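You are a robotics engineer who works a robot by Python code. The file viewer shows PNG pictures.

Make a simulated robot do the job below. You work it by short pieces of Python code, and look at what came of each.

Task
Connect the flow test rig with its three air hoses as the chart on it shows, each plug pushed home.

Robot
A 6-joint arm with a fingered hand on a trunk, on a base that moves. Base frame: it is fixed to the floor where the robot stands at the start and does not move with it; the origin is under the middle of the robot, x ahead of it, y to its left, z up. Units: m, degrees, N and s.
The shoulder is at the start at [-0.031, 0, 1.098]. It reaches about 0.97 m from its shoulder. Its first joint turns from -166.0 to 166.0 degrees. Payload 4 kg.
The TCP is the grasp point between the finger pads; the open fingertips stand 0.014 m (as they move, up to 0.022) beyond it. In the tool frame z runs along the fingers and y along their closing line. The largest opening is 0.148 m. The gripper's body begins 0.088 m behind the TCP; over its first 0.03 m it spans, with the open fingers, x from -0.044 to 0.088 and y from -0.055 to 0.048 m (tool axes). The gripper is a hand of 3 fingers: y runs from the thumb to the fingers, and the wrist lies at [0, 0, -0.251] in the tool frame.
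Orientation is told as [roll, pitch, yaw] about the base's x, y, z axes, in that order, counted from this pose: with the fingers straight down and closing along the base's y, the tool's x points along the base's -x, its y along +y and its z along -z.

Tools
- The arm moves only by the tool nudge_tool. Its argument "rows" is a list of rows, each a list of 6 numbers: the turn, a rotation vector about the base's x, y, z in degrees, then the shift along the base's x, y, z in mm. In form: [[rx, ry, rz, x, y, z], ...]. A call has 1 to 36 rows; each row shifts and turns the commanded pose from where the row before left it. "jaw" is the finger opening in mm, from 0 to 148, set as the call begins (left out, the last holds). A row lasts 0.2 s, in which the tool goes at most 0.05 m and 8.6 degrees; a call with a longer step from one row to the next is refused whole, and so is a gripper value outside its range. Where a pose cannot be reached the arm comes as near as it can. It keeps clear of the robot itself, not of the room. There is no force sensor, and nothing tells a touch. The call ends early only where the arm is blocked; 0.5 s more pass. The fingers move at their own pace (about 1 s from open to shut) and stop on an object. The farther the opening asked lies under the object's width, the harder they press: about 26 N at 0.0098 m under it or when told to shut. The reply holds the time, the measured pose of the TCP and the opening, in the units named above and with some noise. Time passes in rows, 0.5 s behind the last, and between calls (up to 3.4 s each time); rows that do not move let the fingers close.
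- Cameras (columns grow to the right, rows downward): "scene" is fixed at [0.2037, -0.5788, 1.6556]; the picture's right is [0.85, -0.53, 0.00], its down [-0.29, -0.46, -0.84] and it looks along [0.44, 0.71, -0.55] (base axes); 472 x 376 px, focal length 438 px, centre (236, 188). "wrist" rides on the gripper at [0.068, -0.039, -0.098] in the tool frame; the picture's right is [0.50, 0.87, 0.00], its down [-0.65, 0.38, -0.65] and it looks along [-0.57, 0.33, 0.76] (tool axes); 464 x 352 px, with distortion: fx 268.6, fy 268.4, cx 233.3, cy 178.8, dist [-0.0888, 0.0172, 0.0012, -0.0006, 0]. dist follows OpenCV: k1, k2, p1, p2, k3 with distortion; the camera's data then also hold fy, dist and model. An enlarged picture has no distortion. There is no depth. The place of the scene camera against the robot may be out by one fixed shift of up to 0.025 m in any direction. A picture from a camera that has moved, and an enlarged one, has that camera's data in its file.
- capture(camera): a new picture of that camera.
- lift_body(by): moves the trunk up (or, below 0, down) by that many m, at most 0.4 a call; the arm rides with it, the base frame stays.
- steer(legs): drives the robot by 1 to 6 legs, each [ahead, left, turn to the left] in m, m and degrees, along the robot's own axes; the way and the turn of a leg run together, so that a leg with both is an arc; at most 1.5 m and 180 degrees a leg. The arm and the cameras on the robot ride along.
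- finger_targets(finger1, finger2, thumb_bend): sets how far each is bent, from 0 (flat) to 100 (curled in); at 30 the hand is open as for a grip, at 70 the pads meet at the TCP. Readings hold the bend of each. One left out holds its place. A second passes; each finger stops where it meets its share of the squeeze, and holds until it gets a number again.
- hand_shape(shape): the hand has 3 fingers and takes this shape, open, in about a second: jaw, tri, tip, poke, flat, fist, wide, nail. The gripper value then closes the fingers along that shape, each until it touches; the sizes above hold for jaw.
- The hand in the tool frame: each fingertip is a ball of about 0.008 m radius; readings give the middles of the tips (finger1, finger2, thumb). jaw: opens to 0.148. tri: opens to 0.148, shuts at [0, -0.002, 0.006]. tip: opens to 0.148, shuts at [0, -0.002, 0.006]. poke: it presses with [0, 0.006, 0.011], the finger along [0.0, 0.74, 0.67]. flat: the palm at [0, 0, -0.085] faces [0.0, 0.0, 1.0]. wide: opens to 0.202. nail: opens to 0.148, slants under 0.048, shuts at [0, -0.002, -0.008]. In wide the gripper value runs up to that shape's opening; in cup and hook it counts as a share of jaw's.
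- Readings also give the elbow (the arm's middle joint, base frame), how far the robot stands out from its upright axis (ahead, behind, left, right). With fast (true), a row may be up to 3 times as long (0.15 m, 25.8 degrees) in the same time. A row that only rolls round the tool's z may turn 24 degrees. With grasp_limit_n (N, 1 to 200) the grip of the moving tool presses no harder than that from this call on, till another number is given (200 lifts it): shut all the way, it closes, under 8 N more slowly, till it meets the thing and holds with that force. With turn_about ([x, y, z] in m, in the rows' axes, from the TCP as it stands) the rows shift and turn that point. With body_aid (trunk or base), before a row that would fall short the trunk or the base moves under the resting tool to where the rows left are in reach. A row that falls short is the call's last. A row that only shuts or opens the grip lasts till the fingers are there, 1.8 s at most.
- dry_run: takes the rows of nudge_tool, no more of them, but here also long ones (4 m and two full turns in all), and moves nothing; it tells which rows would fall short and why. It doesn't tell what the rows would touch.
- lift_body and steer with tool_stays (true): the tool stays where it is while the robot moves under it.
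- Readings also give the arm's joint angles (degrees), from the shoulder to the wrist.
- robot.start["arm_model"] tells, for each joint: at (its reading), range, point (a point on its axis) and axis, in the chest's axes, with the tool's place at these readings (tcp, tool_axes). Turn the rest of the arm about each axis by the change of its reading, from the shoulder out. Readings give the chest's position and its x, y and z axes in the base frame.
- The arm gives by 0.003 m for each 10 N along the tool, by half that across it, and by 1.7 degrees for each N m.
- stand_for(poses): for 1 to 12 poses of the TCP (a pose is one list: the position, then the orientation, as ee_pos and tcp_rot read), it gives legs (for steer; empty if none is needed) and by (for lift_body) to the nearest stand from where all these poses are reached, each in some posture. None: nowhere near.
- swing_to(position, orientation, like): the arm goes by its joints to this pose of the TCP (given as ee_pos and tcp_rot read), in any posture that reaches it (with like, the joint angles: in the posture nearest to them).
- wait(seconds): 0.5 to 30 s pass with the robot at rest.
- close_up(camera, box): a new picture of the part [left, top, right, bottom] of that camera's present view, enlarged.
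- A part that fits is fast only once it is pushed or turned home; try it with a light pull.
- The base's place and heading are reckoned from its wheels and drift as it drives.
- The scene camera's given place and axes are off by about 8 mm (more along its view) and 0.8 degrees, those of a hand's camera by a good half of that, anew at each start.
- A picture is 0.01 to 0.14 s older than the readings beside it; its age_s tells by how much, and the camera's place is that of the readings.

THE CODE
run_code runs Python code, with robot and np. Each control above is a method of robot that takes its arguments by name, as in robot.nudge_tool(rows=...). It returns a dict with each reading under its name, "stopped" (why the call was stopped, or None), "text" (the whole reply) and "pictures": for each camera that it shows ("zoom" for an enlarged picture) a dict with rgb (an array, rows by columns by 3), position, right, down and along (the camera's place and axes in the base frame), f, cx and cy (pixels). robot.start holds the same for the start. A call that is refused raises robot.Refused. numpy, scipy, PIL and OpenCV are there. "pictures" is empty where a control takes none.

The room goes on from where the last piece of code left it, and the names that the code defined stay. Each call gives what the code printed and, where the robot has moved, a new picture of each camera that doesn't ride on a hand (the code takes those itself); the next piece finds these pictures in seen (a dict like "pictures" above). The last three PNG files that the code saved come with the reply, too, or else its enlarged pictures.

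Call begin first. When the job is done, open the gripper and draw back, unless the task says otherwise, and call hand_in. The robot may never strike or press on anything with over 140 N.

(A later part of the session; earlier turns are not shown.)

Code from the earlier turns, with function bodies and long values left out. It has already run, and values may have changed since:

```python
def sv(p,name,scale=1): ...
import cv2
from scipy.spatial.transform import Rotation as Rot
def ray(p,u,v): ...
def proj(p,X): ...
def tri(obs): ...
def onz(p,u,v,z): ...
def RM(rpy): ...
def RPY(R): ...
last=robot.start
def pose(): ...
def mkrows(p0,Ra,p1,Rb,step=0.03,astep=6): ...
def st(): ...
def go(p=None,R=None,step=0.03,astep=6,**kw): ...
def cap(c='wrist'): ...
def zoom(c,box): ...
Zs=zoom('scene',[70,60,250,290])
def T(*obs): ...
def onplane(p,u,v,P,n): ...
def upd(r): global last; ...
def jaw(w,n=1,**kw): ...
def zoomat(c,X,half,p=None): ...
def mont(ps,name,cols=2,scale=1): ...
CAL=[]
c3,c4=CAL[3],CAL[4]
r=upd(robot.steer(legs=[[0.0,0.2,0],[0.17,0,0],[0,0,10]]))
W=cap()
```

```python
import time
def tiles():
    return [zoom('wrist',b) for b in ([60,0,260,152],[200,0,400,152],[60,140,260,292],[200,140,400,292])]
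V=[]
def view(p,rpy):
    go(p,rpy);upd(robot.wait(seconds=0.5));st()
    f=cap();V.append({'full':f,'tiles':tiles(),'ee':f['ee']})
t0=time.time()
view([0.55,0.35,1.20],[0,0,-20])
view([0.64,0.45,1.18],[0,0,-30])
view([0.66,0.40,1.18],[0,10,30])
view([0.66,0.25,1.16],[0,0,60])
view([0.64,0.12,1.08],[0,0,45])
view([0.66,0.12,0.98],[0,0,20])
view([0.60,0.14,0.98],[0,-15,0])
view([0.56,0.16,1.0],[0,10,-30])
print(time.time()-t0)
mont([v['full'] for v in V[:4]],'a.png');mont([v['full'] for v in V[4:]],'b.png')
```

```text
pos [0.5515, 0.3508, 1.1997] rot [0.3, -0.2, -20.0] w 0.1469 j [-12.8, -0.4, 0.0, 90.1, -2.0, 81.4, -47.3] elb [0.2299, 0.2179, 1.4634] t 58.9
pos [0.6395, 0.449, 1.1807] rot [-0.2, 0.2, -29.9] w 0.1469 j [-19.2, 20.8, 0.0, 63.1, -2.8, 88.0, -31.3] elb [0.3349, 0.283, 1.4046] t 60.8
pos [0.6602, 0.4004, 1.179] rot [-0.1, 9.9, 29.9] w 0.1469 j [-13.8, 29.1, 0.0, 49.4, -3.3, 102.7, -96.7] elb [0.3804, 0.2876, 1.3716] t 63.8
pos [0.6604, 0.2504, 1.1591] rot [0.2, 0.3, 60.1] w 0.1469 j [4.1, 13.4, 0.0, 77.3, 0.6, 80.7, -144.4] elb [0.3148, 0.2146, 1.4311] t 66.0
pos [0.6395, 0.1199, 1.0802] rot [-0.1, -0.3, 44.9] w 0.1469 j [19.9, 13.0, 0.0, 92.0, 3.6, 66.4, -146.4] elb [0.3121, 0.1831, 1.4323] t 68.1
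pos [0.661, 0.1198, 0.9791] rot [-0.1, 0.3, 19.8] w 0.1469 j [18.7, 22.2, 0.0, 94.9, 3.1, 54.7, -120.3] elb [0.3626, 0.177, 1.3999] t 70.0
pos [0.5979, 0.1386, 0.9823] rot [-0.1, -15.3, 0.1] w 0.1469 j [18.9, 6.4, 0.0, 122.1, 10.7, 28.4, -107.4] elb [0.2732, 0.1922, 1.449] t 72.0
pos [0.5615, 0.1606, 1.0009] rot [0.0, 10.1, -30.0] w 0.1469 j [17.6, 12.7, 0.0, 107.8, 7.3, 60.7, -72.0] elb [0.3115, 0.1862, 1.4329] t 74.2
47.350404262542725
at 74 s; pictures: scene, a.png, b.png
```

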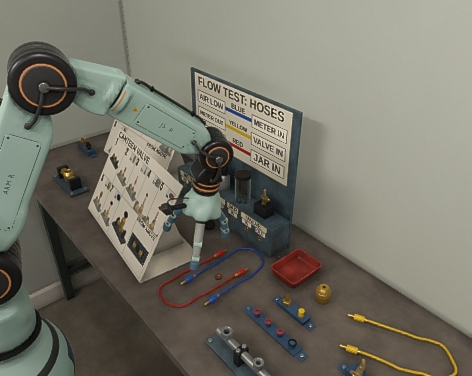

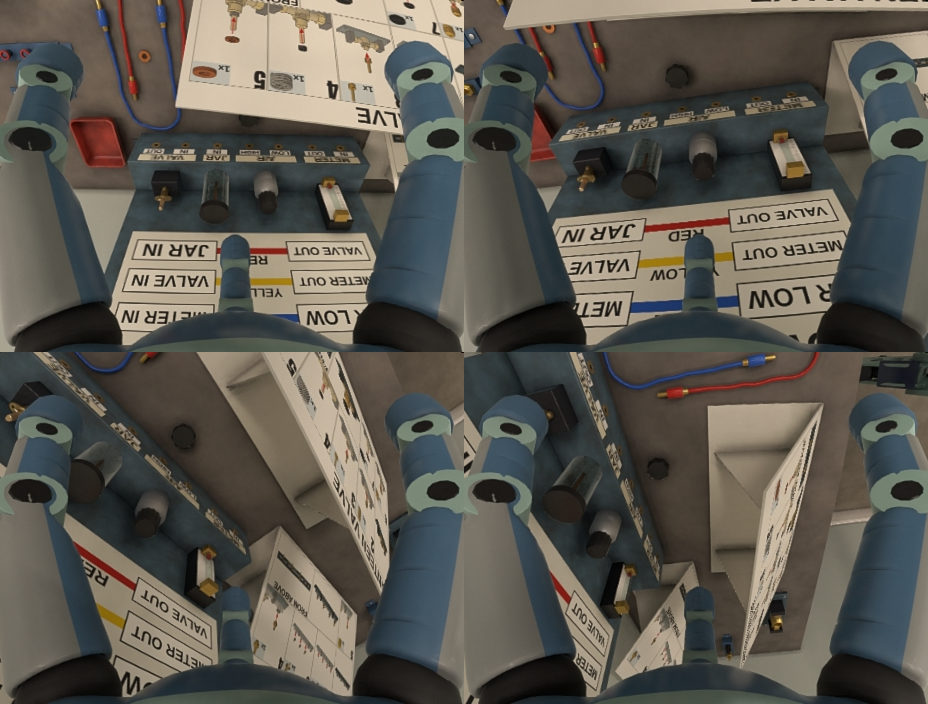

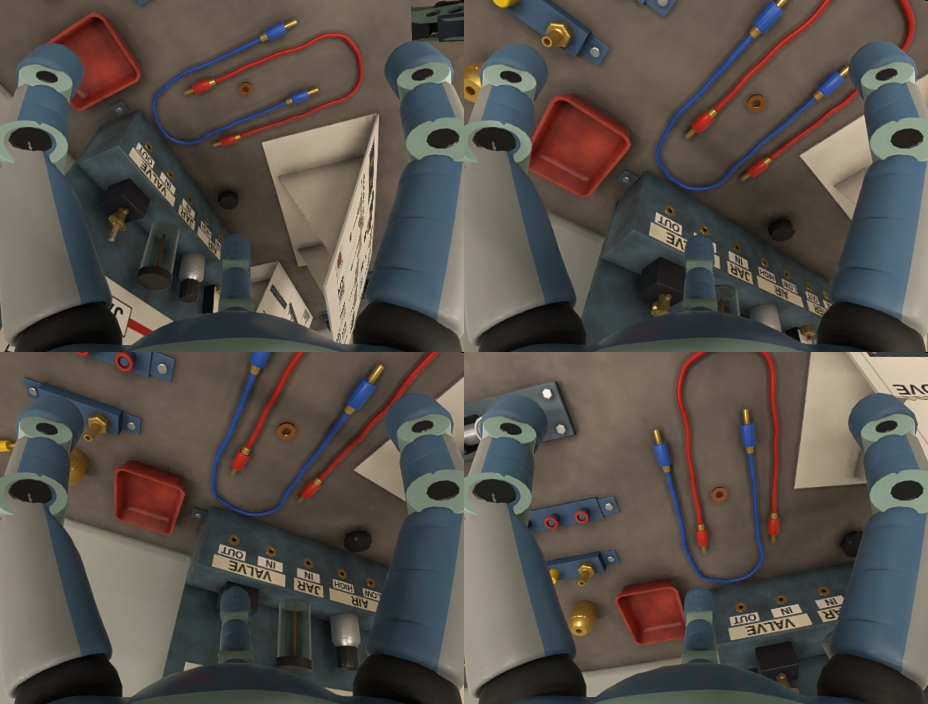

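```python
from scipy.optimize import least_squares
from scipy.sparse import lil_matrix
sift=cv2.SIFT_create(contrastThreshold=0.02)
mask=np.full((352,464),255,'uint8')
for poly in ([(10,40),(90,40),(90,130),(125,300),(125,352),(0,352),(0,120)],[(380,40),(464,40),(464,352),(355,352),(360,290),(400,130)],[(214,230),(256,230),(260,352),(210,352)],[(100,352),(150,320),(233,305),(320,320),(370,352)]):
    cv2.fillPoly(mask,[np.array(poly)],0)
def camR(p): return np.array([p['right'],p['down'],p['along']]).T
def feats(v):
    N=[];D=[]
    f=v['full']
    for t in v['tiles']:
        g=cv2.cvtColor(np.asarray(t['rgb']).astype('uint8'),cv2.COLOR_RGB2GRAY)
        k,d=sift.detectAndCompute(g,None)
        for kk,dd in zip(k,d):
            n=np.array([(kk.pt[0]+PO-t['cx'])/t['f'],(kk.pt[1]+PO-t['cy'])/t['f']])
            r2=n@n;s=1-0.0888*r2+0.0172*r2*r2
            u,w=int(233.3+268.6*n[0]*s),int(178.8+268.4*n[1]*s)
            if 0<=u<464 and 0<=w<352 and mask[w,u]: N.append(n);D.append(dd)
    D=np.array(D);D=np.sqrt(D/D.sum(1,keepdims=True))
    return np.array(N),D.astype('float32')
PO=0.0
t=V[0]['tiles'][0];print({k:v for k,v in t.items() if k!='rgb'});print({k:v for k,v in V[0]['full'].items() if k!='rgb'})
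print([ (np.round(t['position'],4)) for t in V[0]['tiles']])
F=[feats(v) for v in V];print([len(f[0]) for f in F])
def vpose(v):
    ps=[v['full']]+v['tiles']
    return np.mean([p['position'] for p in ps],0),Rot.from_matrix([camR(p) for p in ps]).mean().as_matrix()
P=[vpose(v) for v in V]
M=[]
for i in range(len(V)):
  for j in range(i+1,len(V)):
    S=F[i][1]@F[j][1].T
    di=np.c_[F[i][0],np.ones(len(F[i][0]))]@P[i][1].T;dj=np.c_[F[j][0],np.ones(len(F[j][0]))]@P[j][1].T
    di/=np.linalg.norm(di,axis=1)[:,None];dj/=np.linalg.norm(dj,axis=1)[:,None]
    b=P[j][0]-P[i][0];nn=np.cross(b,di);nn/=np.linalg.norm(nn,axis=1)[:,None]
    E=np.abs(nn@dj.T);S2=np.where(E<0.035,S,0);c=0
    for a in range(len(di)):
        k=S2[a].argmax();s=S2[a,k]
        if s<0.93 or S2[:,k].max()>s+1e-6:continue
        far=np.linalg.norm(F[j][0]-F[j][0][k],axis=1)>0.004
        s2=S2[a][far].max()
        if np.sqrt(max(0,2-2*s))<0.72*np.sqrt(2-2*s2): M.append((i,j,F[i][0][a],F[j][0][k]));c+=1
    print((i,j,c),end=' ')
```

```text
{'position': array([0.474 , 0.3357, 1.2975]), 'right': array([-0.1726,  0.985 , -0.    ]), 'down': array([0.7426, 0.1302, 0.6571]), 'along': array([ 0.6471,  0.1134, -0.7539]), 'f': 572.3, 'cx': 401.1, 'cy': 411.7, 'age_s': 0.036, 'ee': ([0.5515, 0.3508, 1.1997], [0.3, -0.2, -20.0])}
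{'position': array([0.474 , 0.3357, 1.2975]), 'right': array([-0.1726,  0.985 , -0.    ]), 'down': array([0.7426, 0.1302, 0.6571]), 'along': array([ 0.6471,  0.1134, -0.7539]), 'f': 268.6, 'cx': 233.3, 'cy': 178.8, 'fy': 268.4, 'dist': array([-0.0888,  0.0172,  0.0012, -0.0006,  0.    ]), 'model': 'radial', 'age_s': 0.036, 'ee': ([0.5515, 0.3508, 1.1997], [0.3, -0.2, -20.0])}
[array([0.474 , 0.3357, 1.2975]), array([0.474 , 0.3357, 1.2975]), array([0.474 , 0.3357, 1.2975]), array([0.474 , 0.3357, 1.2975])]
[1599, 1105, 1058, 782, 691, 477, 693, 443]
(0, 1, 290) (0, 2, 94) (0, 3, 13) (0, 4, 29) (0, 5, 2) (0, 6, 14) (0, 7, 20) (1, 2, 99) (1, 3, 14) (1, 4, 5) (1, 5, 3) (1, 6, 5) (1, 7, 1) (2, 3, 55) (2, 4, 11) (2, 5, 3) (2, 6, 2) (2, 7, 0) (3, 4, 28) (3, 5, 11) (3, 6, 3) (3, 7, 11) (4, 5, 99) (4, 6, 63) (4, 7, 45) (5, 6, 111) (5, 7, 51) (6, 7, 165)
at 74 s; pictures: none, as the robot has not moved
```

```python
I=np.array([m[0] for m in M]);J=np.array([m[1] for m in M])
A=np.array([np.r_[m[2]+0.25/572,1] for m in M]);B=np.array([np.r_[m[3]+0.25/572,1] for m in M])
nv=len(V)
def poses(x):
    dR=Rot.from_rotvec(x[:3]).as_matrix();out=[]
    for k,(o,R) in enumerate(P):
        e=x[6+6*k:12+6*k]
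        out.append((o+R@x[3:6]+e[3:],Rot.from_rotvec(e[:3]).as_matrix()@R@dR))
    return np.array([a for a,b in out]),np.array([b for a,b in out])
def epi(x):
    O,Rs=poses(x)
    a=np.einsum('nij,nj->ni',Rs[I],A);b=np.einsum('nij,nj->ni',Rs[J],B)
    a/=np.linalg.norm(a,axis=1)[:,None];b/=np.linalg.norm(b,axis=1)[:,None];t=O[J]-O[I]
    na=np.cross(t,a);nb=np.cross(t,b)
    return (na*b).sum(1)/np.sqrt((na**2).sum(1)+(nb**2).sum(1))
def res(x):
    e=epi(x)/0.0012;e=np.sign(e)*np.sqrt(np.log1p(e*e))
    pr=x[6:].reshape(-1,6)/np.r_[[np.radians(0.12)]*3,[0.0005]*3]
    return np.r_[e,pr.ravel(),x[:3]/np.radians(0.6),x[3:6]/0.005]
s=least_squares(res,np.zeros(6+6*nv),x_scale=0.001)
print(np.degrees(s.x[:3]),s.x[3:6]*1000, np.median(np.abs(epi(s.x)))*572,np.median(np.abs(epi(0*s.x)))*572)
C=np.linalg.inv(s.jac.T@s.jac);sd=np.sqrt(np.diag(C));print(np.degrees(sd[:3]),sd[3:6]*1000)
print(np.c_[np.degrees(s.x[6:].reshape(-1,6)[:,:3]),s.x[6:].reshape(-1,6)[:,3:]*1000])
# noise of readings at rest
xs=[]
for k in range(8):
    r=upd(robot.wait(seconds=0.5));p=cap();xs.append(np.r_[r['ee_pos'],r['tcp_rot'],p['position']])
print(np.array(xs))
```

```text
[-0.3708 -0.3659 -0.1745] [ 1.4695  4.3964 -1.2013] 0.21018836218449014 1.647567462410896
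[0.091  0.1262 0.1159] [0.6199 1.123  1.4617]
[[ 0.1037  0.1887  0.1346  0.6284 -0.0301  0.9497]
 [ 0.0879  0.1903  0.154  -0.2261  0.5438 -0.3148]
 [-0.0526 -0.0907 -0.0137 -0.0063 -0.1613 -0.6038]
 [-0.2204  0.0557  0.0107  0.068  -0.1497 -0.4126]
 [ 0.0456 -0.1179 -0.0751 -0.2143 -0.1027 -0.3619]
 [ 0.0275 -0.1798 -0.057   0.3239  0.2923  0.4598]
 [ 0.1272 -0.1696  0.1221 -0.2074  0.1885  0.1239]
 [-0.0559 -0.1353 -0.2318 -0.3663 -0.5809  0.1597]]
[[  0.5614   0.1606   1.0009   0.      10.     -30.       0.4995   0.1514
    1.108 ]
 [  0.5614   0.1606   1.0009   0.      10.     -30.       0.4995   0.1514
    1.108 ]
 [  0.5614   0.1606   1.0009   0.      10.     -30.       0.4995   0.1514
    1.108 ]
 [  0.5614   0.1606   1.0009   0.      10.     -30.       0.4995   0.1514
    1.108 ]
 [  0.5614   0.1606   1.0009   0.      10.     -30.       0.4995   0.1514
    1.108 ]
 [  0.5614   0.1606   1.0009   0.      10.     -30.       0.4995   0.1514
    1.108 ]
 [  0.5614   0.1606   1.0009   0.      10.     -30.       0.4995   0.1514
    1.108 ]
 [  0.5614   0.1606   1.0009   0.      10.     -30.       0.4995   0.1514
    1.108 ]]
at 78 s; pictures: scene
```

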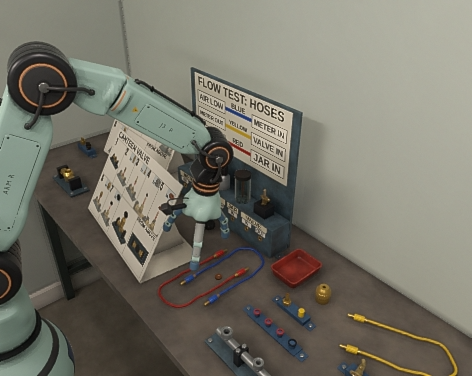

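```python
HE=s.x[:6].copy()
def setpose(p,o,R):
    q=dict(p);q['position']=o;q['right'],q['down'],q['along']=R.T;return q
def fix(p):
    R=camR(p);return setpose(p,np.array(p['position'])+R@HE[3:6],R@Rot.from_rotvec(HE[:3]).as_matrix())
O,Rs=poses(s.x)
for k,v in enumerate(V):
    v['F']=setpose(v['full'],O[k],Rs[k]);v['T']=[setpose(t,O[k],Rs[k]) for t in v['tiles']]
e=np.abs(epi(s.x))*572
pts=[]
for m,a,b,ee in zip(M,A,B,e):
    if ee>0.7:continue
    i,j=m[:2];da=Rs[i]@a;db=Rs[j]@b;da/=np.linalg.norm(da);db/=np.linalg.norm(db)
    if np.degrees(np.arccos(da@db))<8:continue
    tt=np.linalg.lstsq(np.c_[da,-db],O[j]-O[i],rcond=None)[0]
    pts.append((O[i]+tt[0]*da+O[j]+tt[1]*db)/2)
pts=np.array(pts)
def fitplane(Q,th=0.002):
    best=None;rng=np.random.default_rng(0)
    for _ in range(500):
        a,b,c=Q[rng.choice(len(Q),3,replace=False)];n=np.cross(b-a,c-a)
        if np.linalg.norm(n)<1e-9:continue
        n/=np.linalg.norm(n);inl=np.abs((Q-a)@n)<th
        if best is None or inl.sum()>best.sum():best=inl
    c=Q[best].mean(0);n=np.linalg.svd(Q[best]-c)[2][-1]
    return c,n*np.sign(n[np.abs(n).argmax()]),best.sum(),((Q[best]-c)@n).std()
q=pts[(pts[:,0]>0.7)&(pts[:,0]<0.83)&(pts[:,1]>0.2)&(pts[:,1]<0.65)&(pts[:,2]>0.82)&(pts[:,2]<0.9)];print('face',len(q),fitplane(q))
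q=pts[(pts[:,0]>0.78)&(pts[:,1]>0.2)&(pts[:,1]<0.65)&(pts[:,2]>1.0)];print('chart',len(q),fitplane(q))
q=pts[(pts[:,0]<0.63)&(pts[:,1]>0.3)&(pts[:,2]>0.81)];print('card',len(q),fitplane(q))
q=pts[(pts[:,2]<0.80)&(pts[:,2]>0.77)];print('table',len(q),fitplane(q))
def projN(p,X):
    d=X-np.array(p['position']);c=d@camR(p);z=c[...,2];x=c[...,0]/z;y=c[...,1]/z
    if p.get('dist') is not None:
        k1,k2,p1,p2,k3=p['dist'];r2=x*x+y*y;s_=1+k1*r2+k2*r2*r2
        x,y=x*s_+2*p1*x*y+p2*(r2+2*x*x),y*s_+p1*(r2+2*y*y)+2*p2*x*y
    return np.where(z>0,p['cx']+p['f']*x,-99),np.where(z>0,p['cy']+p.get('fy',p['f'])*y,-99)
def rect(ps,o,ex,ey,w,h,res):
    # picture of the plane o + a*ex + b*ey ; col=a/res,row=b/res
    a,b=np.meshgrid(np.arange(int(w/res))*res,np.arange(int(h/res))*res)
    X=np.array(o)+a[...,None]*np.array(ex)+b[...,None]*np.array(ey)
    out=np.zeros(a.shape+(3,),'uint8')
    for p in ps:
        u,v=projN(p,X);im=np.asarray(p['rgb']).astype('uint8')
        ok=(u>1)&(v>1)&(u<im.shape[1]-1)&(v<im.shape[0]-1)
        out[ok]=cv2.remap(im,(u-0.5).astype('float32'),(v-0.5).astype('float32'),cv2.INTER_CUBIC)[ok]
    return out
def top(ps,z,x1=0.95,y1=0.75,w=0.8,h=0.6,res=0.001,g=0.05):
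    im=rect(ps,[x1,y1,z],[0,-1,0],[-1,0,0],w,h,res)
    for y in np.arange(np.ceil((y1-w)/g)*g,y1,g):
        c=int(round((y1-y)/res));im[:,c:c+1]=im[:,c:c+1]//2+90;cv2.putText(im,'%.2f'%y,(c+2,12),0,0.4,(255,255,255),1)
    for x in np.arange(np.ceil((x1-h)/g)*g,x1,g):
        c=int(round((x1-x)/res));im[c:c+1]=im[c:c+1]//2+90;cv2.putText(im,'%.2f'%x,(2,c-2),0,0.4,(255,255,255),1)
    return im
sv({'rgb':top([V[3]['F']]+V[3]['T'],0.79,y1=0.85,res=0.0008)},'a.png')
sv({'rgb':top([V[4]['F']]+V[4]['T'],0.79,y1=0.7,res=0.0008)},'b.png')
```

```text
face 478 (array([0.7908, 0.3324, 0.8784]), array([0.9885, 0.1502, 0.015 ]), np.int64(460), np.float64(0.0007106124572166347))
chart 287 (array([0.8393, 0.5101, 1.0635]), array([0.9872, 0.1597, 0.0009]), np.int64(271), np.float64(0.0008019633693572897))
card 7 (array([0.5368, 0.4905, 0.9658]), array([ 0.8689,  0.0369, -0.4936]), np.int64(7), np.float64(0.0005064077185034206))
table 10 (array([0.7128, 0.3444, 0.7967]), array([ 0.0443, -0.0106,  0.999 ]), np.int64(6), np.float64(0.0005455599602342153))
at 78 s; pictures: a.png, b.png
```

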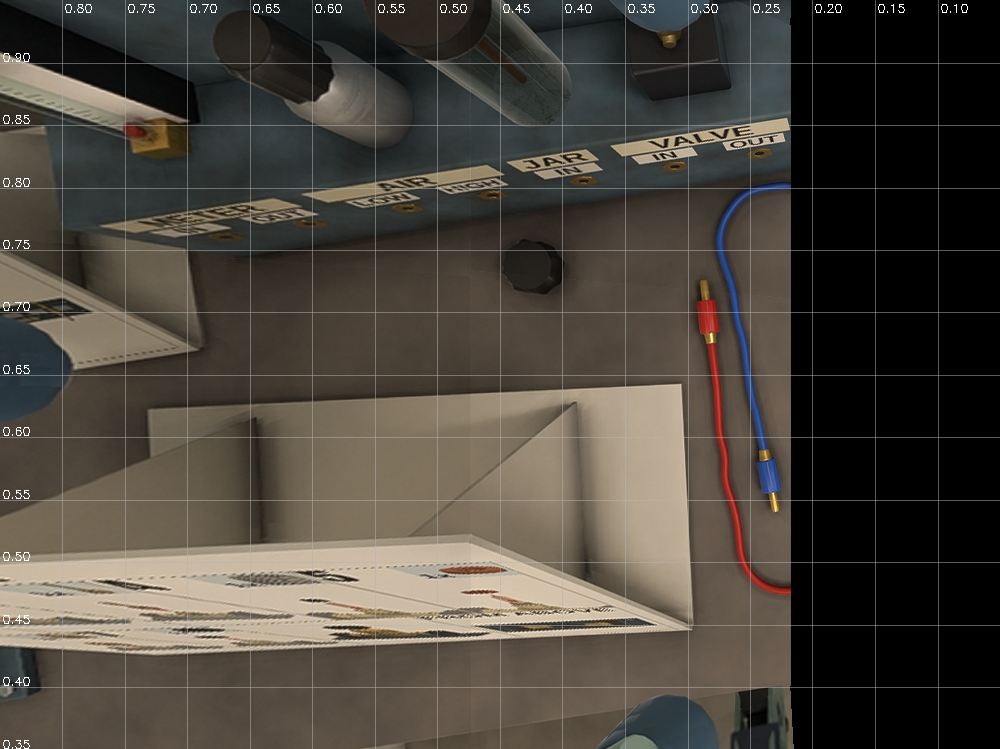

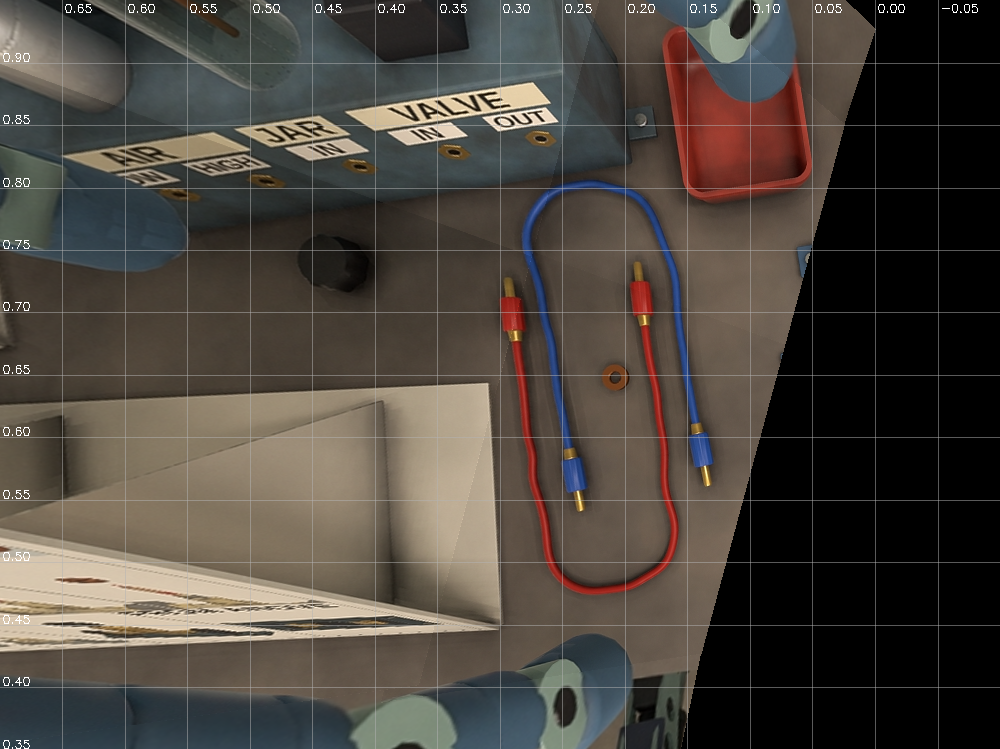

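```python
YAW=9.1
nx=np.array([np.cos(np.radians(YAW)),np.sin(np.radians(YAW)),0]);ny=np.array([-nx[1],nx[0],0]);ez=np.array([0,0,1.])
F0=np.array([0.7908,0.3324,0.0])
ims=[]
for k in [0,1,4,5,6,7]:
    im=rect([V[k]['F']]+V[k]['T'],F0+0.34*ny+0.905*ez,-ny,-ez,0.5,0.125,0.0004)
    for a in range(0,1250,50): im[:8,a]=255;cv2.putText(im,'%d'%round(340-a*0.4),(a+2,18),0,0.35,(255,255,0),1)
    for b in range(12,312,50): im[b,:10]=255;cv2.putText(im,'%d'%round(905-b*0.4),(12,b+4),0,0.35,(255,255,0),1)
    ims.append(im)
mont(ims[:3],'a.png',1);mont(ims[3:],'b.png',1)
```

```text
at 78 s; pictures: a.png, b.png
```

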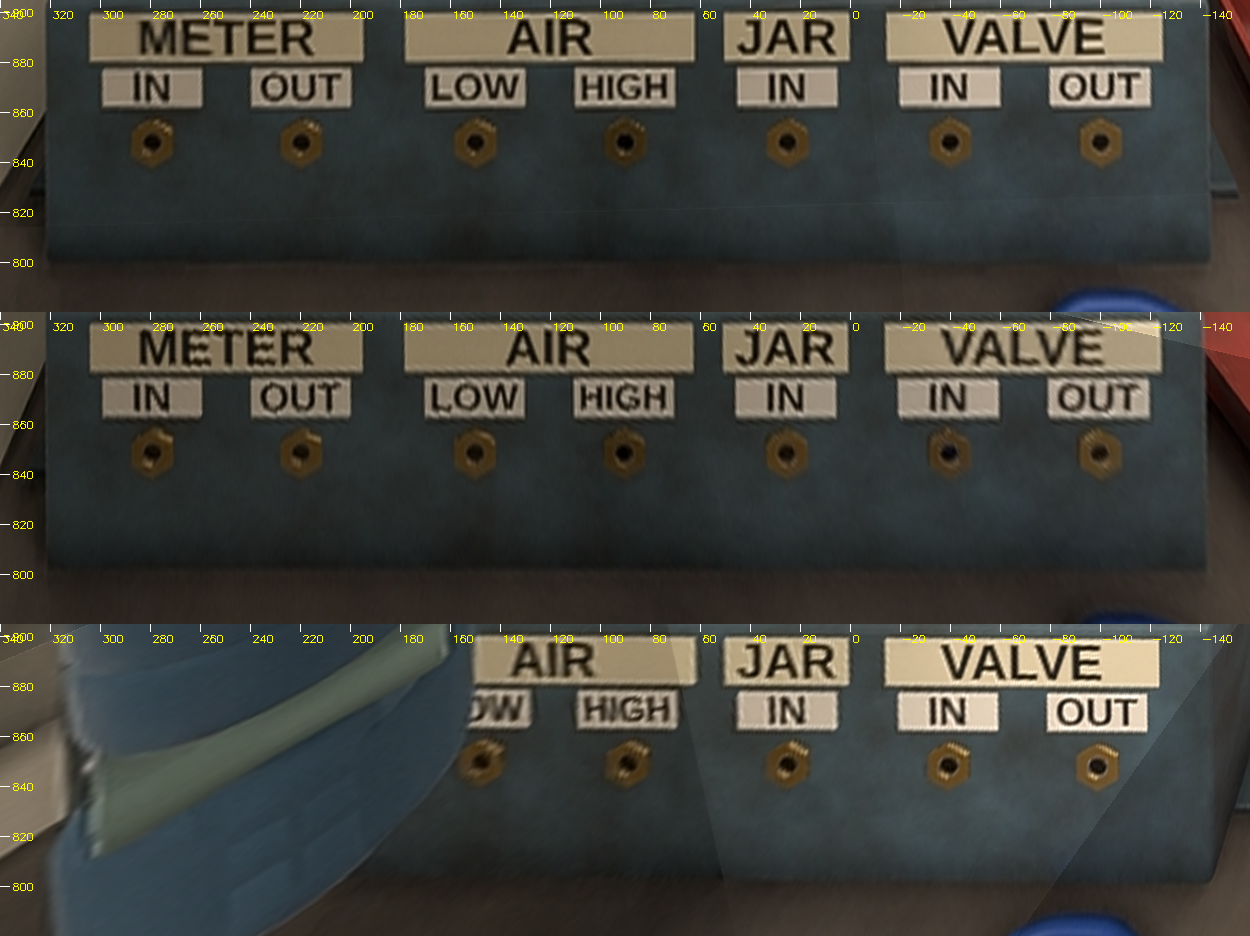

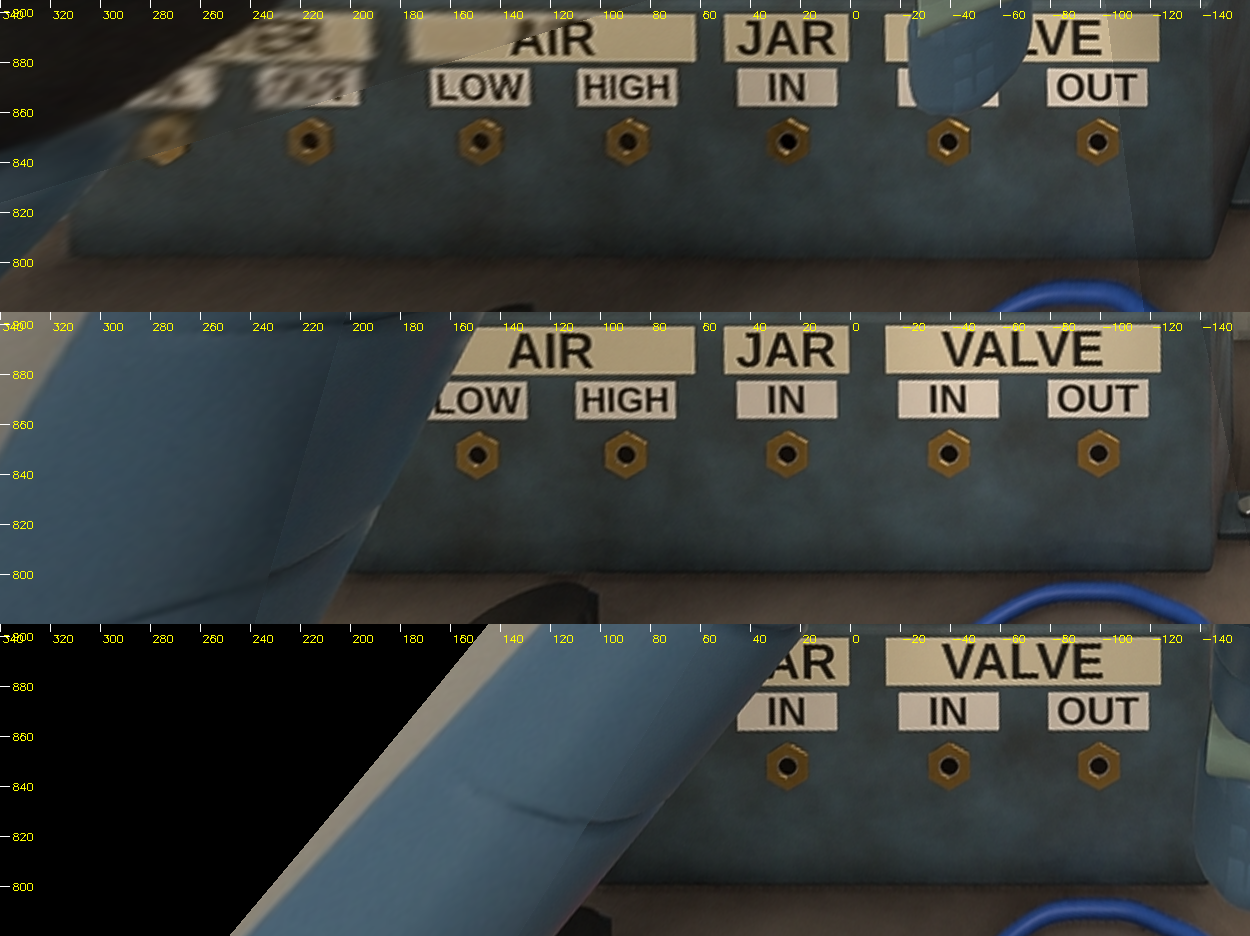

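```python
YAW=8.7
nx=np.array([np.cos(np.radians(YAW)),np.sin(np.radians(YAW)),0]);ny=np.array([-nx[1],nx[0],0])
PS={'VO':-0.0996,'VI':-0.0396,'JI':0.0252,'AH':0.090,'AL':0.150,'MO':0.220,'MI':0.280}
PORT={k:F0+v*ny+0.848*ez for k,v in PS.items()};print(PORT)
ims=[top([V[k]['F']]+V[k]['T'],0.807,x1=0.76,y1=0.32,w=0.22,h=0.24,res=0.0004,g=0.02) for k in [4,5,6,7]]
mont(ims,'a.png')
sv(V[5]['T'][1],'b.png',2)
```

```text
{'VO': array([0.8059, 0.2339, 0.848 ]), 'VI': array([0.7968, 0.2933, 0.848 ]), 'JI': array([0.787 , 0.3573, 0.848 ]), 'AH': array([0.7772, 0.4214, 0.848 ]), 'AL': array([0.7681, 0.4807, 0.848 ]), 'MO': array([0.7575, 0.5499, 0.848 ]), 'MI': array([0.7484, 0.6092, 0.848 ])}
at 78 s; pictures: a.png, b.png
```

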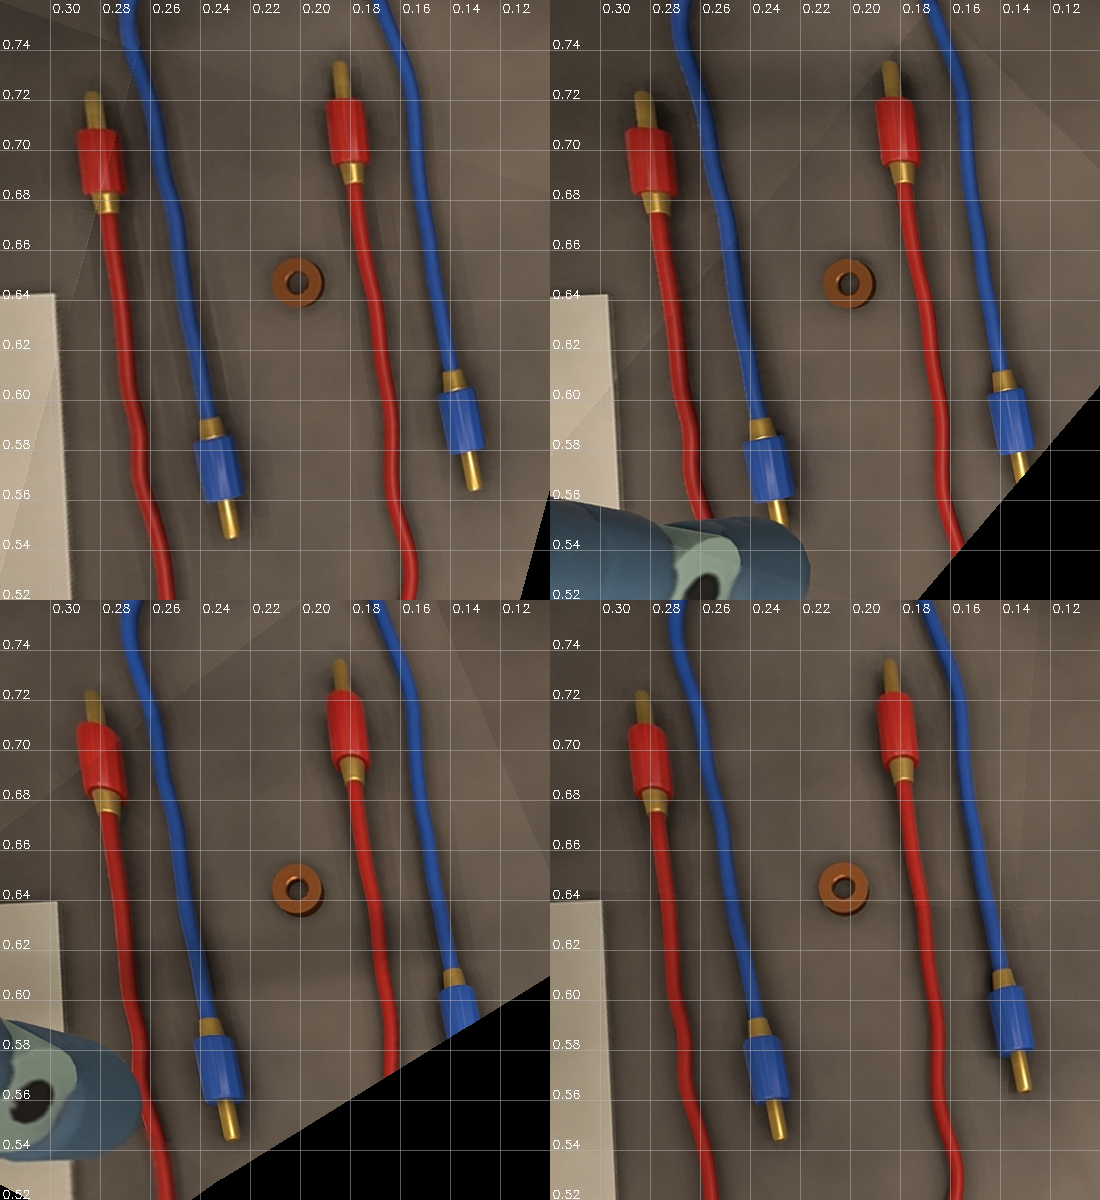

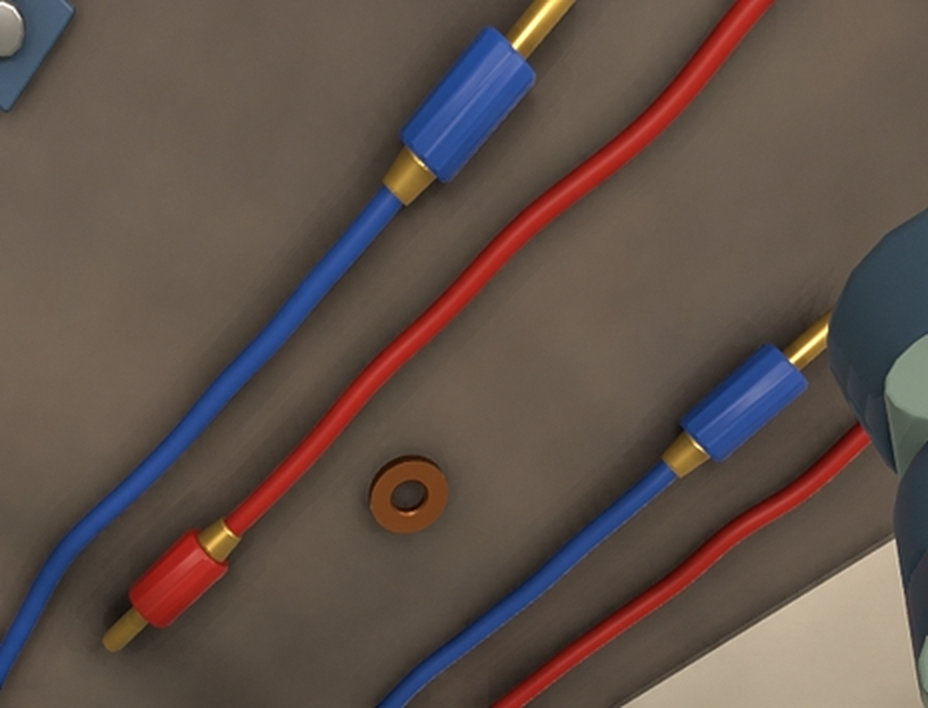

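```python
go([0.52,0.05,1.15],[0,0,-81]);st()
def ft(**k):
    r=upd(robot.finger_targets(**k));print(k,r['bend'],r['fingertips'],r['gripper_width'],r['time']);return r
ps=[];ws=[]
for b in [50,60,70,75,80,85,90,100]:
    ft(thumb_bend=b)
for b in [55,60,63,65,67]:
    ft(finger1=b,finger2=b)
ft(finger1=64,finger2=64)
for b in [100,85]:
    ft(thumb_bend=b);ps+=[zoomat('scene',pose()[0]+[0,0,0.05],55),cap()]
mont(ps,'a.png')
```

```text
pos [0.5192, 0.0493, 1.1484] rot [0.1, 0.4, -81.2] w 0.1469 j [34.8, -3.3, 0.0, 103.7, 5.6, 72.5, -35.2] elb [0.2125, 0.1993, 1.4707] t 80.6
{'thumb_bend': 50} [30.0, 30.0, 35.0] [[0.0715, 0.0408, 0.0056], [-0.0711, 0.0407, 0.0054], [0.0014, -0.0586, 0.009]] 0.1068 81.8
{'thumb_bend': 60} [30.0, 30.0, 60.0] [[0.0715, 0.0408, 0.0056], [-0.0711, 0.0407, 0.0054], [0.0006, -0.0251, 0.0045]] 0.0822 83.0
{'thumb_bend': 70} [30.0, 30.0, 70.0] [[0.0715, 0.0408, 0.0056], [-0.0711, 0.0407, 0.0054], [0.0002, -0.0075, 0.0062]] 0.0713 83.9
{'thumb_bend': 75} [30.0, 30.0, 75.0] [[0.0715, 0.0408, 0.0056], [-0.0711, 0.0407, 0.0054], [0.0005, 0.0009, 0.001]] 0.0668 84.8
{'thumb_bend': 80} [30.0, 30.0, 79.0] [[0.0715, 0.0408, 0.0056], [-0.0711, 0.0407, 0.0054], [-0.0001, 0.0078, -0.006]] 0.0636 85.7
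{'thumb_bend': 85} [30.0, 30.0, 85.0] [[0.0715, 0.0408, 0.0056], [-0.0711, 0.0407, 0.0054], [0.0005, 0.0143, -0.0123]] 0.0625 86.6
{'thumb_bend': 90} [30.0, 30.0, 95.0] [[0.0715, 0.0408, 0.0056], [-0.0711, 0.0407, 0.0054], [0.0, 0.0205, -0.0232]] 0.0638 87.9
{'thumb_bend': 100} [30.0, 30.0, 100.0] [[0.0715, 0.0408, 0.0056], [-0.0711, 0.0407, 0.0054], [-0.0004, 0.0277, -0.0403]] 0.0706 88.8
{'finger1': 55, 'finger2': 55} [51.0, 51.0, 100.0] [[0.0352, 0.0209, 0.0094], [-0.0357, 0.0207, 0.0091], [-0.0001, 0.0272, -0.0433]] 0.0485 90.1
{'finger1': 60, 'finger2': 60} [60.0, 60.0, 99.0] [[0.0218, 0.0131, 0.0066], [-0.0228, 0.0131, 0.0057], [0.0, 0.0281, -0.0376]] 0.0367 91.1
{'finger1': 63, 'finger2': 63} [63.0, 63.0, 100.0] [[0.0186, 0.0114, 0.0053], [-0.0178, 0.0112, 0.0051], [0.0, 0.0281, -0.0376]] 0.0355 92.0
{'finger1': 65, 'finger2': 65} [65.0, 65.0, 100.0] [[0.0146, 0.0085, 0.0058], [-0.0142, 0.0093, 0.0067], [0.0, 0.0281, -0.0376]] 0.0352 92.9
{'finger1': 67, 'finger2': 67} [67.0, 67.0, 100.0] [[0.0123, 0.0071, 0.0064], [-0.0113, 0.0066, 0.006], [-0.0003, 0.0289, -0.0393]] 0.0356 94.0
{'finger1': 64, 'finger2': 64} [64.0, 64.0, 99.0] [[0.0166, 0.0103, 0.0056], [-0.0176, 0.0095, 0.0053], [-0.0005, 0.0282, -0.0385]] 0.0352 95.0
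{'thumb_bend': 100} [64.0, 64.0, 100.0] [[0.0166, 0.0103, 0.0056], [-0.0176, 0.0095, 0.0053], [-0.0005, 0.0282, -0.0385]] 0.0351 95.9
{'thumb_bend': 85} [64.0, 64.0, 90.0] [[0.0166, 0.0103, 0.0056], [-0.0176, 0.0095, 0.0053], [0.0006, 0.0146, -0.0132]] 0.0109 96.9
at 97 s; pictures: scene, a.png
```

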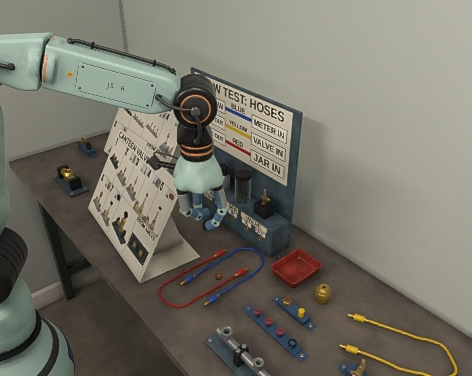

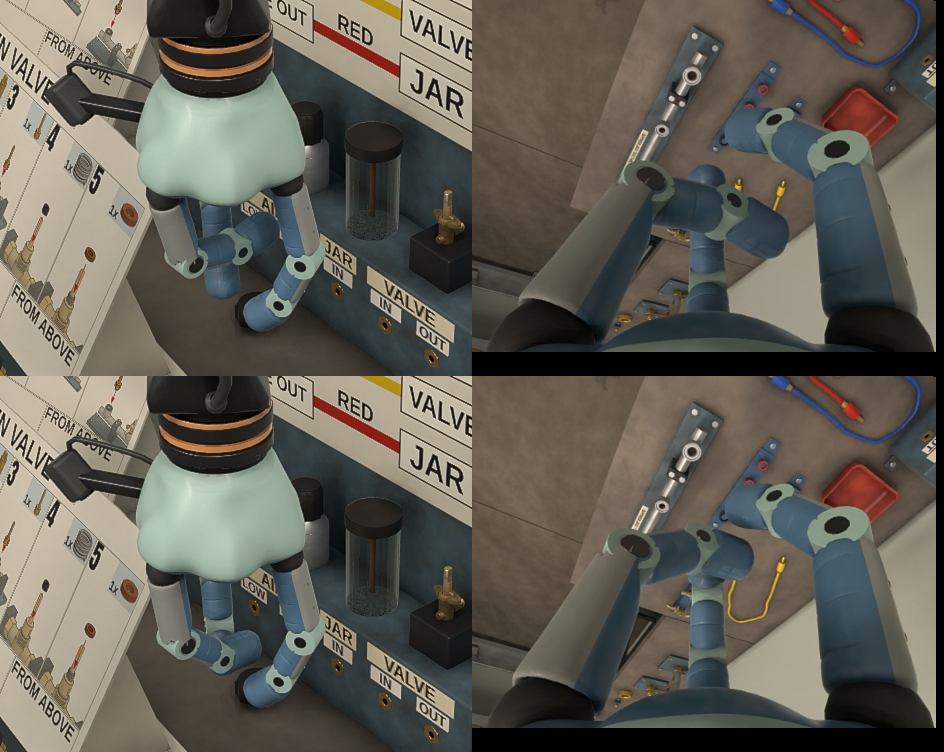

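```python
def totool(p):
    e,r_=p['ee'];R=RM(r_);return setpose(p,R.T@(np.array(p['position'])-e),R.T@camR(p))
wt=totool(fix(ps[1]));print(wt['position'],camR(wt))
e1=np.array([.866,.5,0]);t1=np.array([.5,-.866,0])
for n,uv in {'distal':(302,119),'middle':(365,149)}.items():
    X=onplane(wt,*uv,0.009*t1,t1);print('f1',n,X@e1,X[2])
for n,uv in {'distal':(262,200),'middle':(177,178)}.items():
    X=onplane(wt,*uv,np.array([0.009,0,0]),np.array([1,0,0.]));print('th',n,X)
sv(V[3]['F'],'a.png',2);sv(V[2]['F'],'b.png',2);sv(V[1]['F'],'c.png',2)
```

```text
[ 0.0665 -0.0371 -0.1026] [[ 0.5    -0.6506 -0.5716]
 [ 0.8661  0.3802  0.3248]
 [ 0.0061 -0.6575  0.7535]]
f1 distal 0.036573232099941164 -0.009876514871015499
f1 middle 0.05005991542008047 -0.039606653598886085
th distal [ 0.009   0.0081 -0.0317]
th middle [ 0.009  -0.025  -0.0383]
at 97 s; pictures: a.png, b.png, c.png
```

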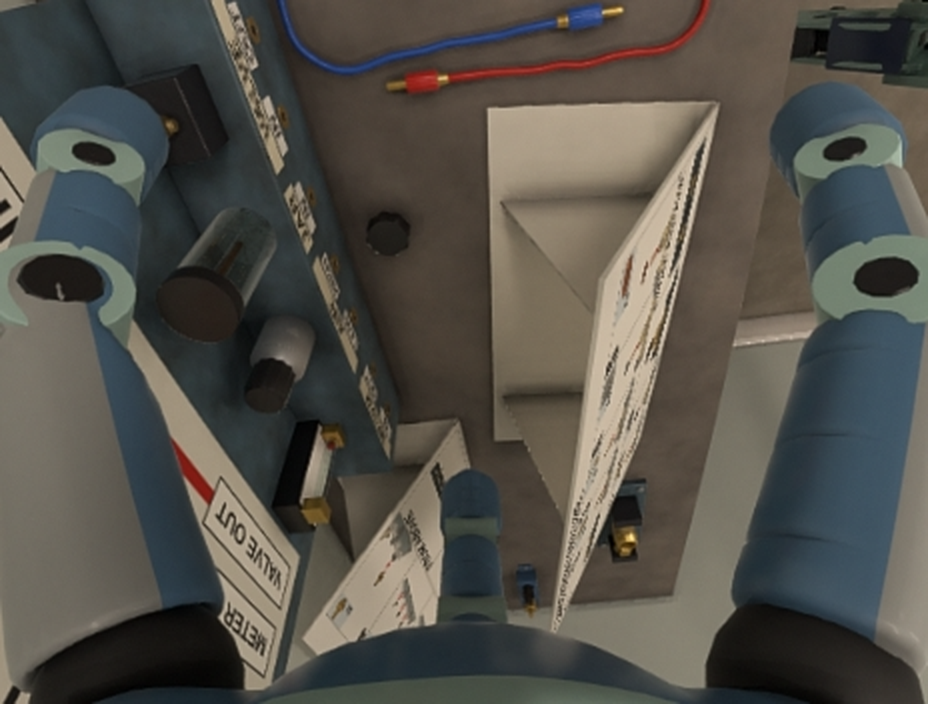

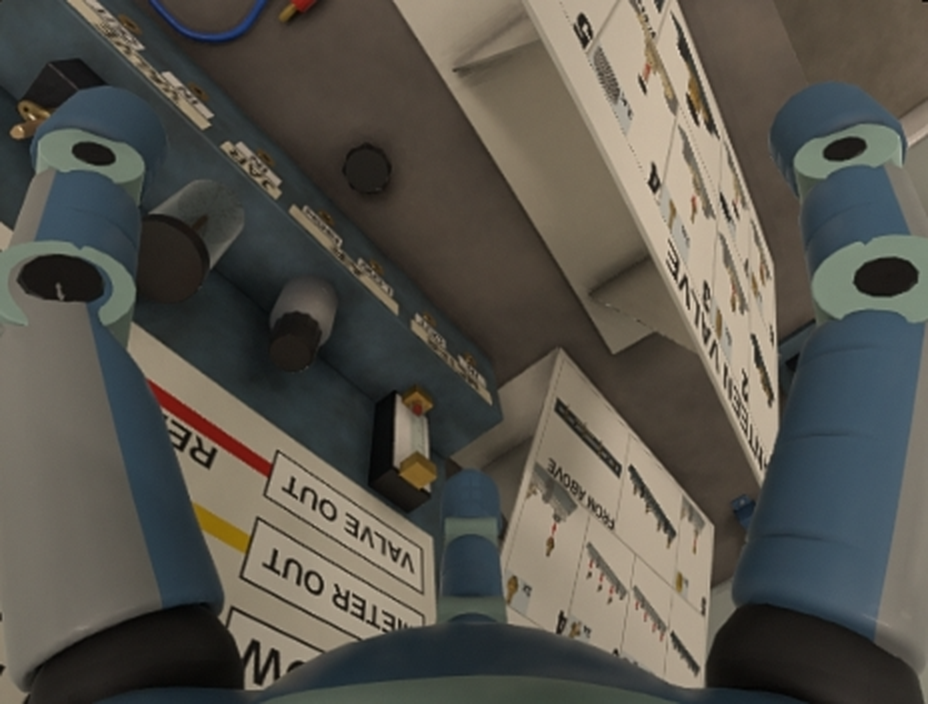

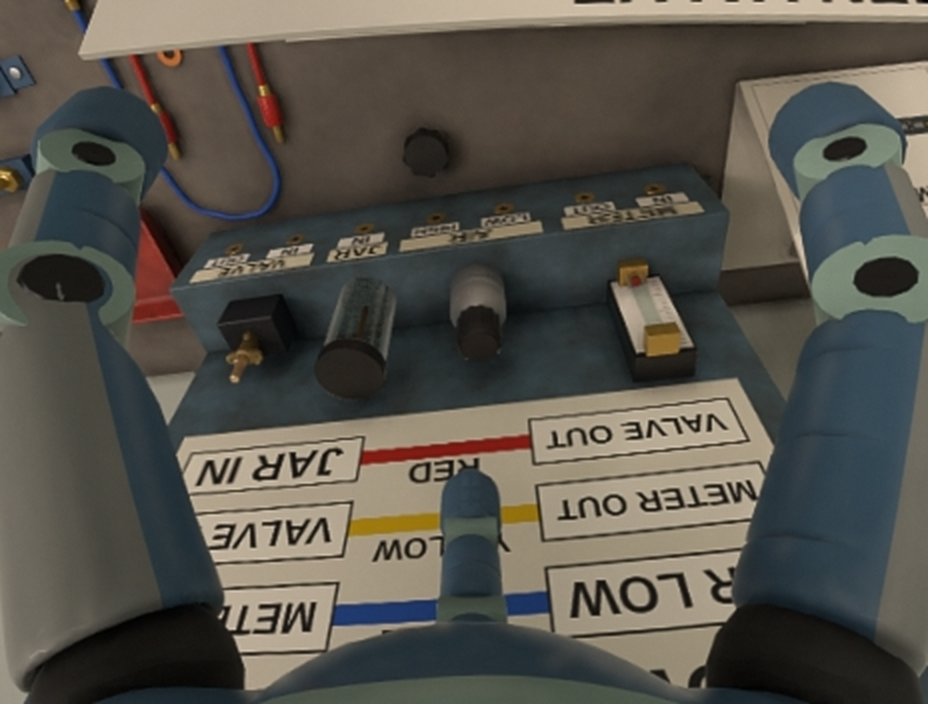

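```python
f1,f2,f3=V[1]['F'],V[2]['F'],V[3]['F'];f0=V[0]['F']
K={}
K['cardTR']=T((f3,598,279),(f1,79,57),(f0,352,212))
K['card2BR']=T((f3,458,419),(f2,558,347),(f1,737,82))
K['baseL']=T((f3,495,441),(f2,613,353))
K['rib1']=T((f3,501,202),(f2,453,69))
K['rib2']=T((f3,503,396),(f2,590,293))
K['knob']=T((f3,387,234),(f2,367,169),(f1,425,153))
K['meter top']=T((f3,317,522),(f2,427,486),(f1,663,355))
K['meter bot']=T((f3,335,440),(f2,420,403),(f1,633,270))
K['jar top']=T((f3,198,303),(f1,352,370))
for k,v in K.items():print(k,v,'depth behind face',round((v[0]-F0)@nx,4),'s',round((v[0]-F0)@ny,4))
print('card2 TR',onplane(f3,304/2,639/2,K['card2BR'][0],np.array([0.866,0.04,-0.5])),T((f3,304,639),(fix(W),573,598)))
print('cardTL',T((f3,553,632),(fix(W),745,545)))
print('card BR',onz(f3,718/2,102/2,0.8),'baseR',onz(f3,488/2,107/2,0.802))
print('card edge',[onplane(f1,u/2,v/2,K['cardTR'][0],ez) for u,v in [(79,57),(500,33),(900,17)]])
print('card edge',[onplane(f2,u/2,v/2,K['cardTR'][0],ez) for u,v in [(524,2),(640,225),(762,480)]])
go([0.40,0.05,1.25],[0,0,-81]);st()
SZ=zoom('scene',[150,140,310,330]);sv(SZ,'a.png',2)
```

```text
cardTR (array([0.6023, 0.3012, 1.0621]), array([0.0003, 0.0007, 0.0009])) depth behind face -0.1911 s -0.0023
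card2BR (array([0.6712, 0.677 , 0.7994]), array([0.0009, 0.0014, 0.0015])) depth behind face -0.0661 s 0.3587
baseL (array([0.6234, 0.7117, 0.8072]), array([0.0002, 0.0002])) depth behind face -0.1081 s 0.4002
rib1 (array([0.6293, 0.383 , 0.8057]), array([0.0001, 0.0001])) depth behind face -0.152 s 0.0745
rib2 (array([0.6163, 0.6323, 0.8039]), array([0.0004, 0.0004])) depth behind face -0.1271 s 0.3229
knob (array([0.7337, 0.4117, 0.8115]), array([0.001 , 0.0003, 0.0012])) depth behind face -0.0445 s 0.087
meter top (array([0.7887, 0.5804, 1.0139]), array([0.0035, 0.0043, 0.0031])) depth behind face 0.0354 s 0.2455
meter bot (array([0.7902, 0.5826, 0.9146]), array([0.0012, 0.0011, 0.0022])) depth behind face 0.0372 s 0.2474
jar top (array([0.8296, 0.3648, 0.9892]), array([0.0001, 0.0001])) depth behind face 0.0433 s 0.0262
card2 TR [0.8187 0.715  1.0579] (array([0.8152, 0.7026, 1.0631]), array([0.0006, 0.0006]))
cardTL (array([0.5856, 0.6799, 1.0823]), array([0.0184, 0.0184]))
card BR [0.4524 0.2933 0.8   ] baseR [0.643  0.3009 0.802 ]
card edge [array([0.6026, 0.3004, 1.0621]), array([0.5982, 0.4613, 1.0621]), array([0.5866, 0.6089, 1.0621])]
card edge [array([0.5986, 0.356 , 1.0621]), array([0.593 , 0.46  , 1.0621]), array([0.5817, 0.6657, 1.0621])]
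pos [0.4401, 0.05, 1.2154] rot [0.1, -0.1, -81.0] w 0.0135 j [42.3, -15.0, 0.0, 105.6, 6.0, 82.7, -41.9] elb [0.1496, 0.2371, 1.472] t 98.4
at 98 s; pictures: scene, a.png
```

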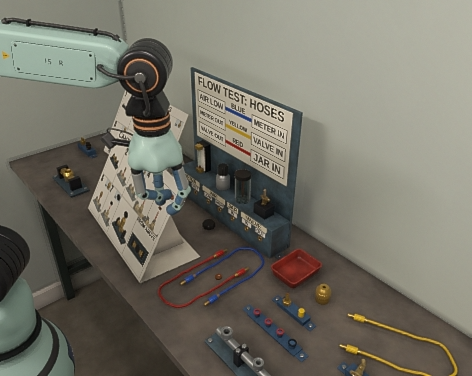

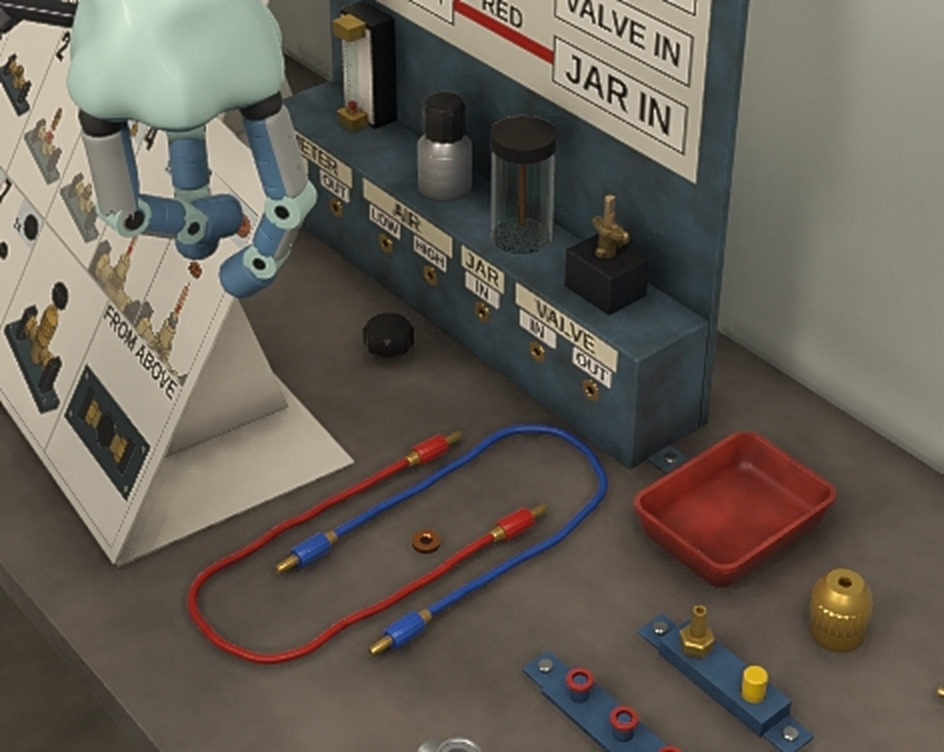

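```python
print(last['text'])
obs=[(SZ,590,389,PORT['VO']),(SZ,537,350,PORT['VI']),(SZ,482,311,PORT['JI']),(SZ,430,273,PORT['AH']),(SZ,386,242,PORT['AL']),(SZ,336,206,PORT['MO']),
(Zs,556,408,PORT['MI']),(Zs,547,410,K['cardTR'][0]),(Zs,565,178,[0.8152,0.7026,1.0631]),(SZ,354,462,[0.643,0.3009,0.802]),(SZ,426,539,[0.6457,0.2015,0.8045]),
(SZ,279,569,[0.5445,0.2272,0.807]),(SZ,372,652,[0.564,0.1305,0.807]),(SZ,459,436,[0.7235,0.283,0.807]),(SZ,546,509,[0.7355,0.1842,0.807]),(SZ,287,406,[0.6293,0.383,0.804])]
def fixs(p,x):
    R=camR(p);return setpose(p,np.array(p['position'])+x[3:],R@Rot.from_rotvec(x[:3]).as_matrix())
def rs(x): return np.concatenate([proj(fixs(p,x),X)-[u/2,v/2] for p,u,v,X in obs])
ss=least_squares(rs,np.zeros(6),x_scale=0.01,loss='soft_l1',f_scale=0.7);SC=ss.x
print(np.degrees(SC[:3]),SC[3:],rs(SC).reshape(-1,2).round(1).tolist())
```

```text
time: 98.4
ee_pos: [0.4401, 0.05, 1.2154]
tcp_rot: [0.1, -0.1, -81.0]
gripper_width: 0.0135
shape: fingers
bend: [64.0, 64.0, 85.0]
fingertips: [[0.0166, 0.0103, 0.0056], [-0.0176, 0.0095, 0.0053], [0.0006, 0.0167, -0.0166]]
joint angles: [42.3, -15.0, 0.0, 105.6, 6.0, 82.7, -41.9]
elbow: [0.1496, 0.2371, 1.472]
out of reach, approached as far as the arm can: row 5 (row 5: the arm would meet the robot's body; short by 0.027 m and 0.0 degrees)
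joints allow a turn about the tool's z of: [0.0, -130.0]
trunk travel left (down, up): [-0.25, 0.067]
robot x, y, heading: [0.172, 0.1976, 9.6]
stands out: [0.296, 0.293, 0.343, 0.26]
chest position: [0.1115, 0.1887, 1.103]
chest axes: [[0.9737, 0.1679, -0.1542], [-0.1699, 0.9855, 0.0], [0.152, 0.0262, 0.988]]
[ 0.0992  0.2662 -0.5919] [0.0107 0.0085 0.0135] [[0.4, 0.7], [-0.0, 0.8], [0.1, 0.5], [0.3, 0.9], [-0.3, 0.1], [-0.1, 0.2], [-0.6, 0.0], [0.0, 0.4], [-1.5, -0.8], [0.6, -0.2], [-0.4, 0.5], [-0.7, 0.0], [-0.9, -0.7], [1.1, -1.4], [0.3, -1.6], [1.1, -0.9]]
at 98 s; pictures: none, as the robot has not moved
```

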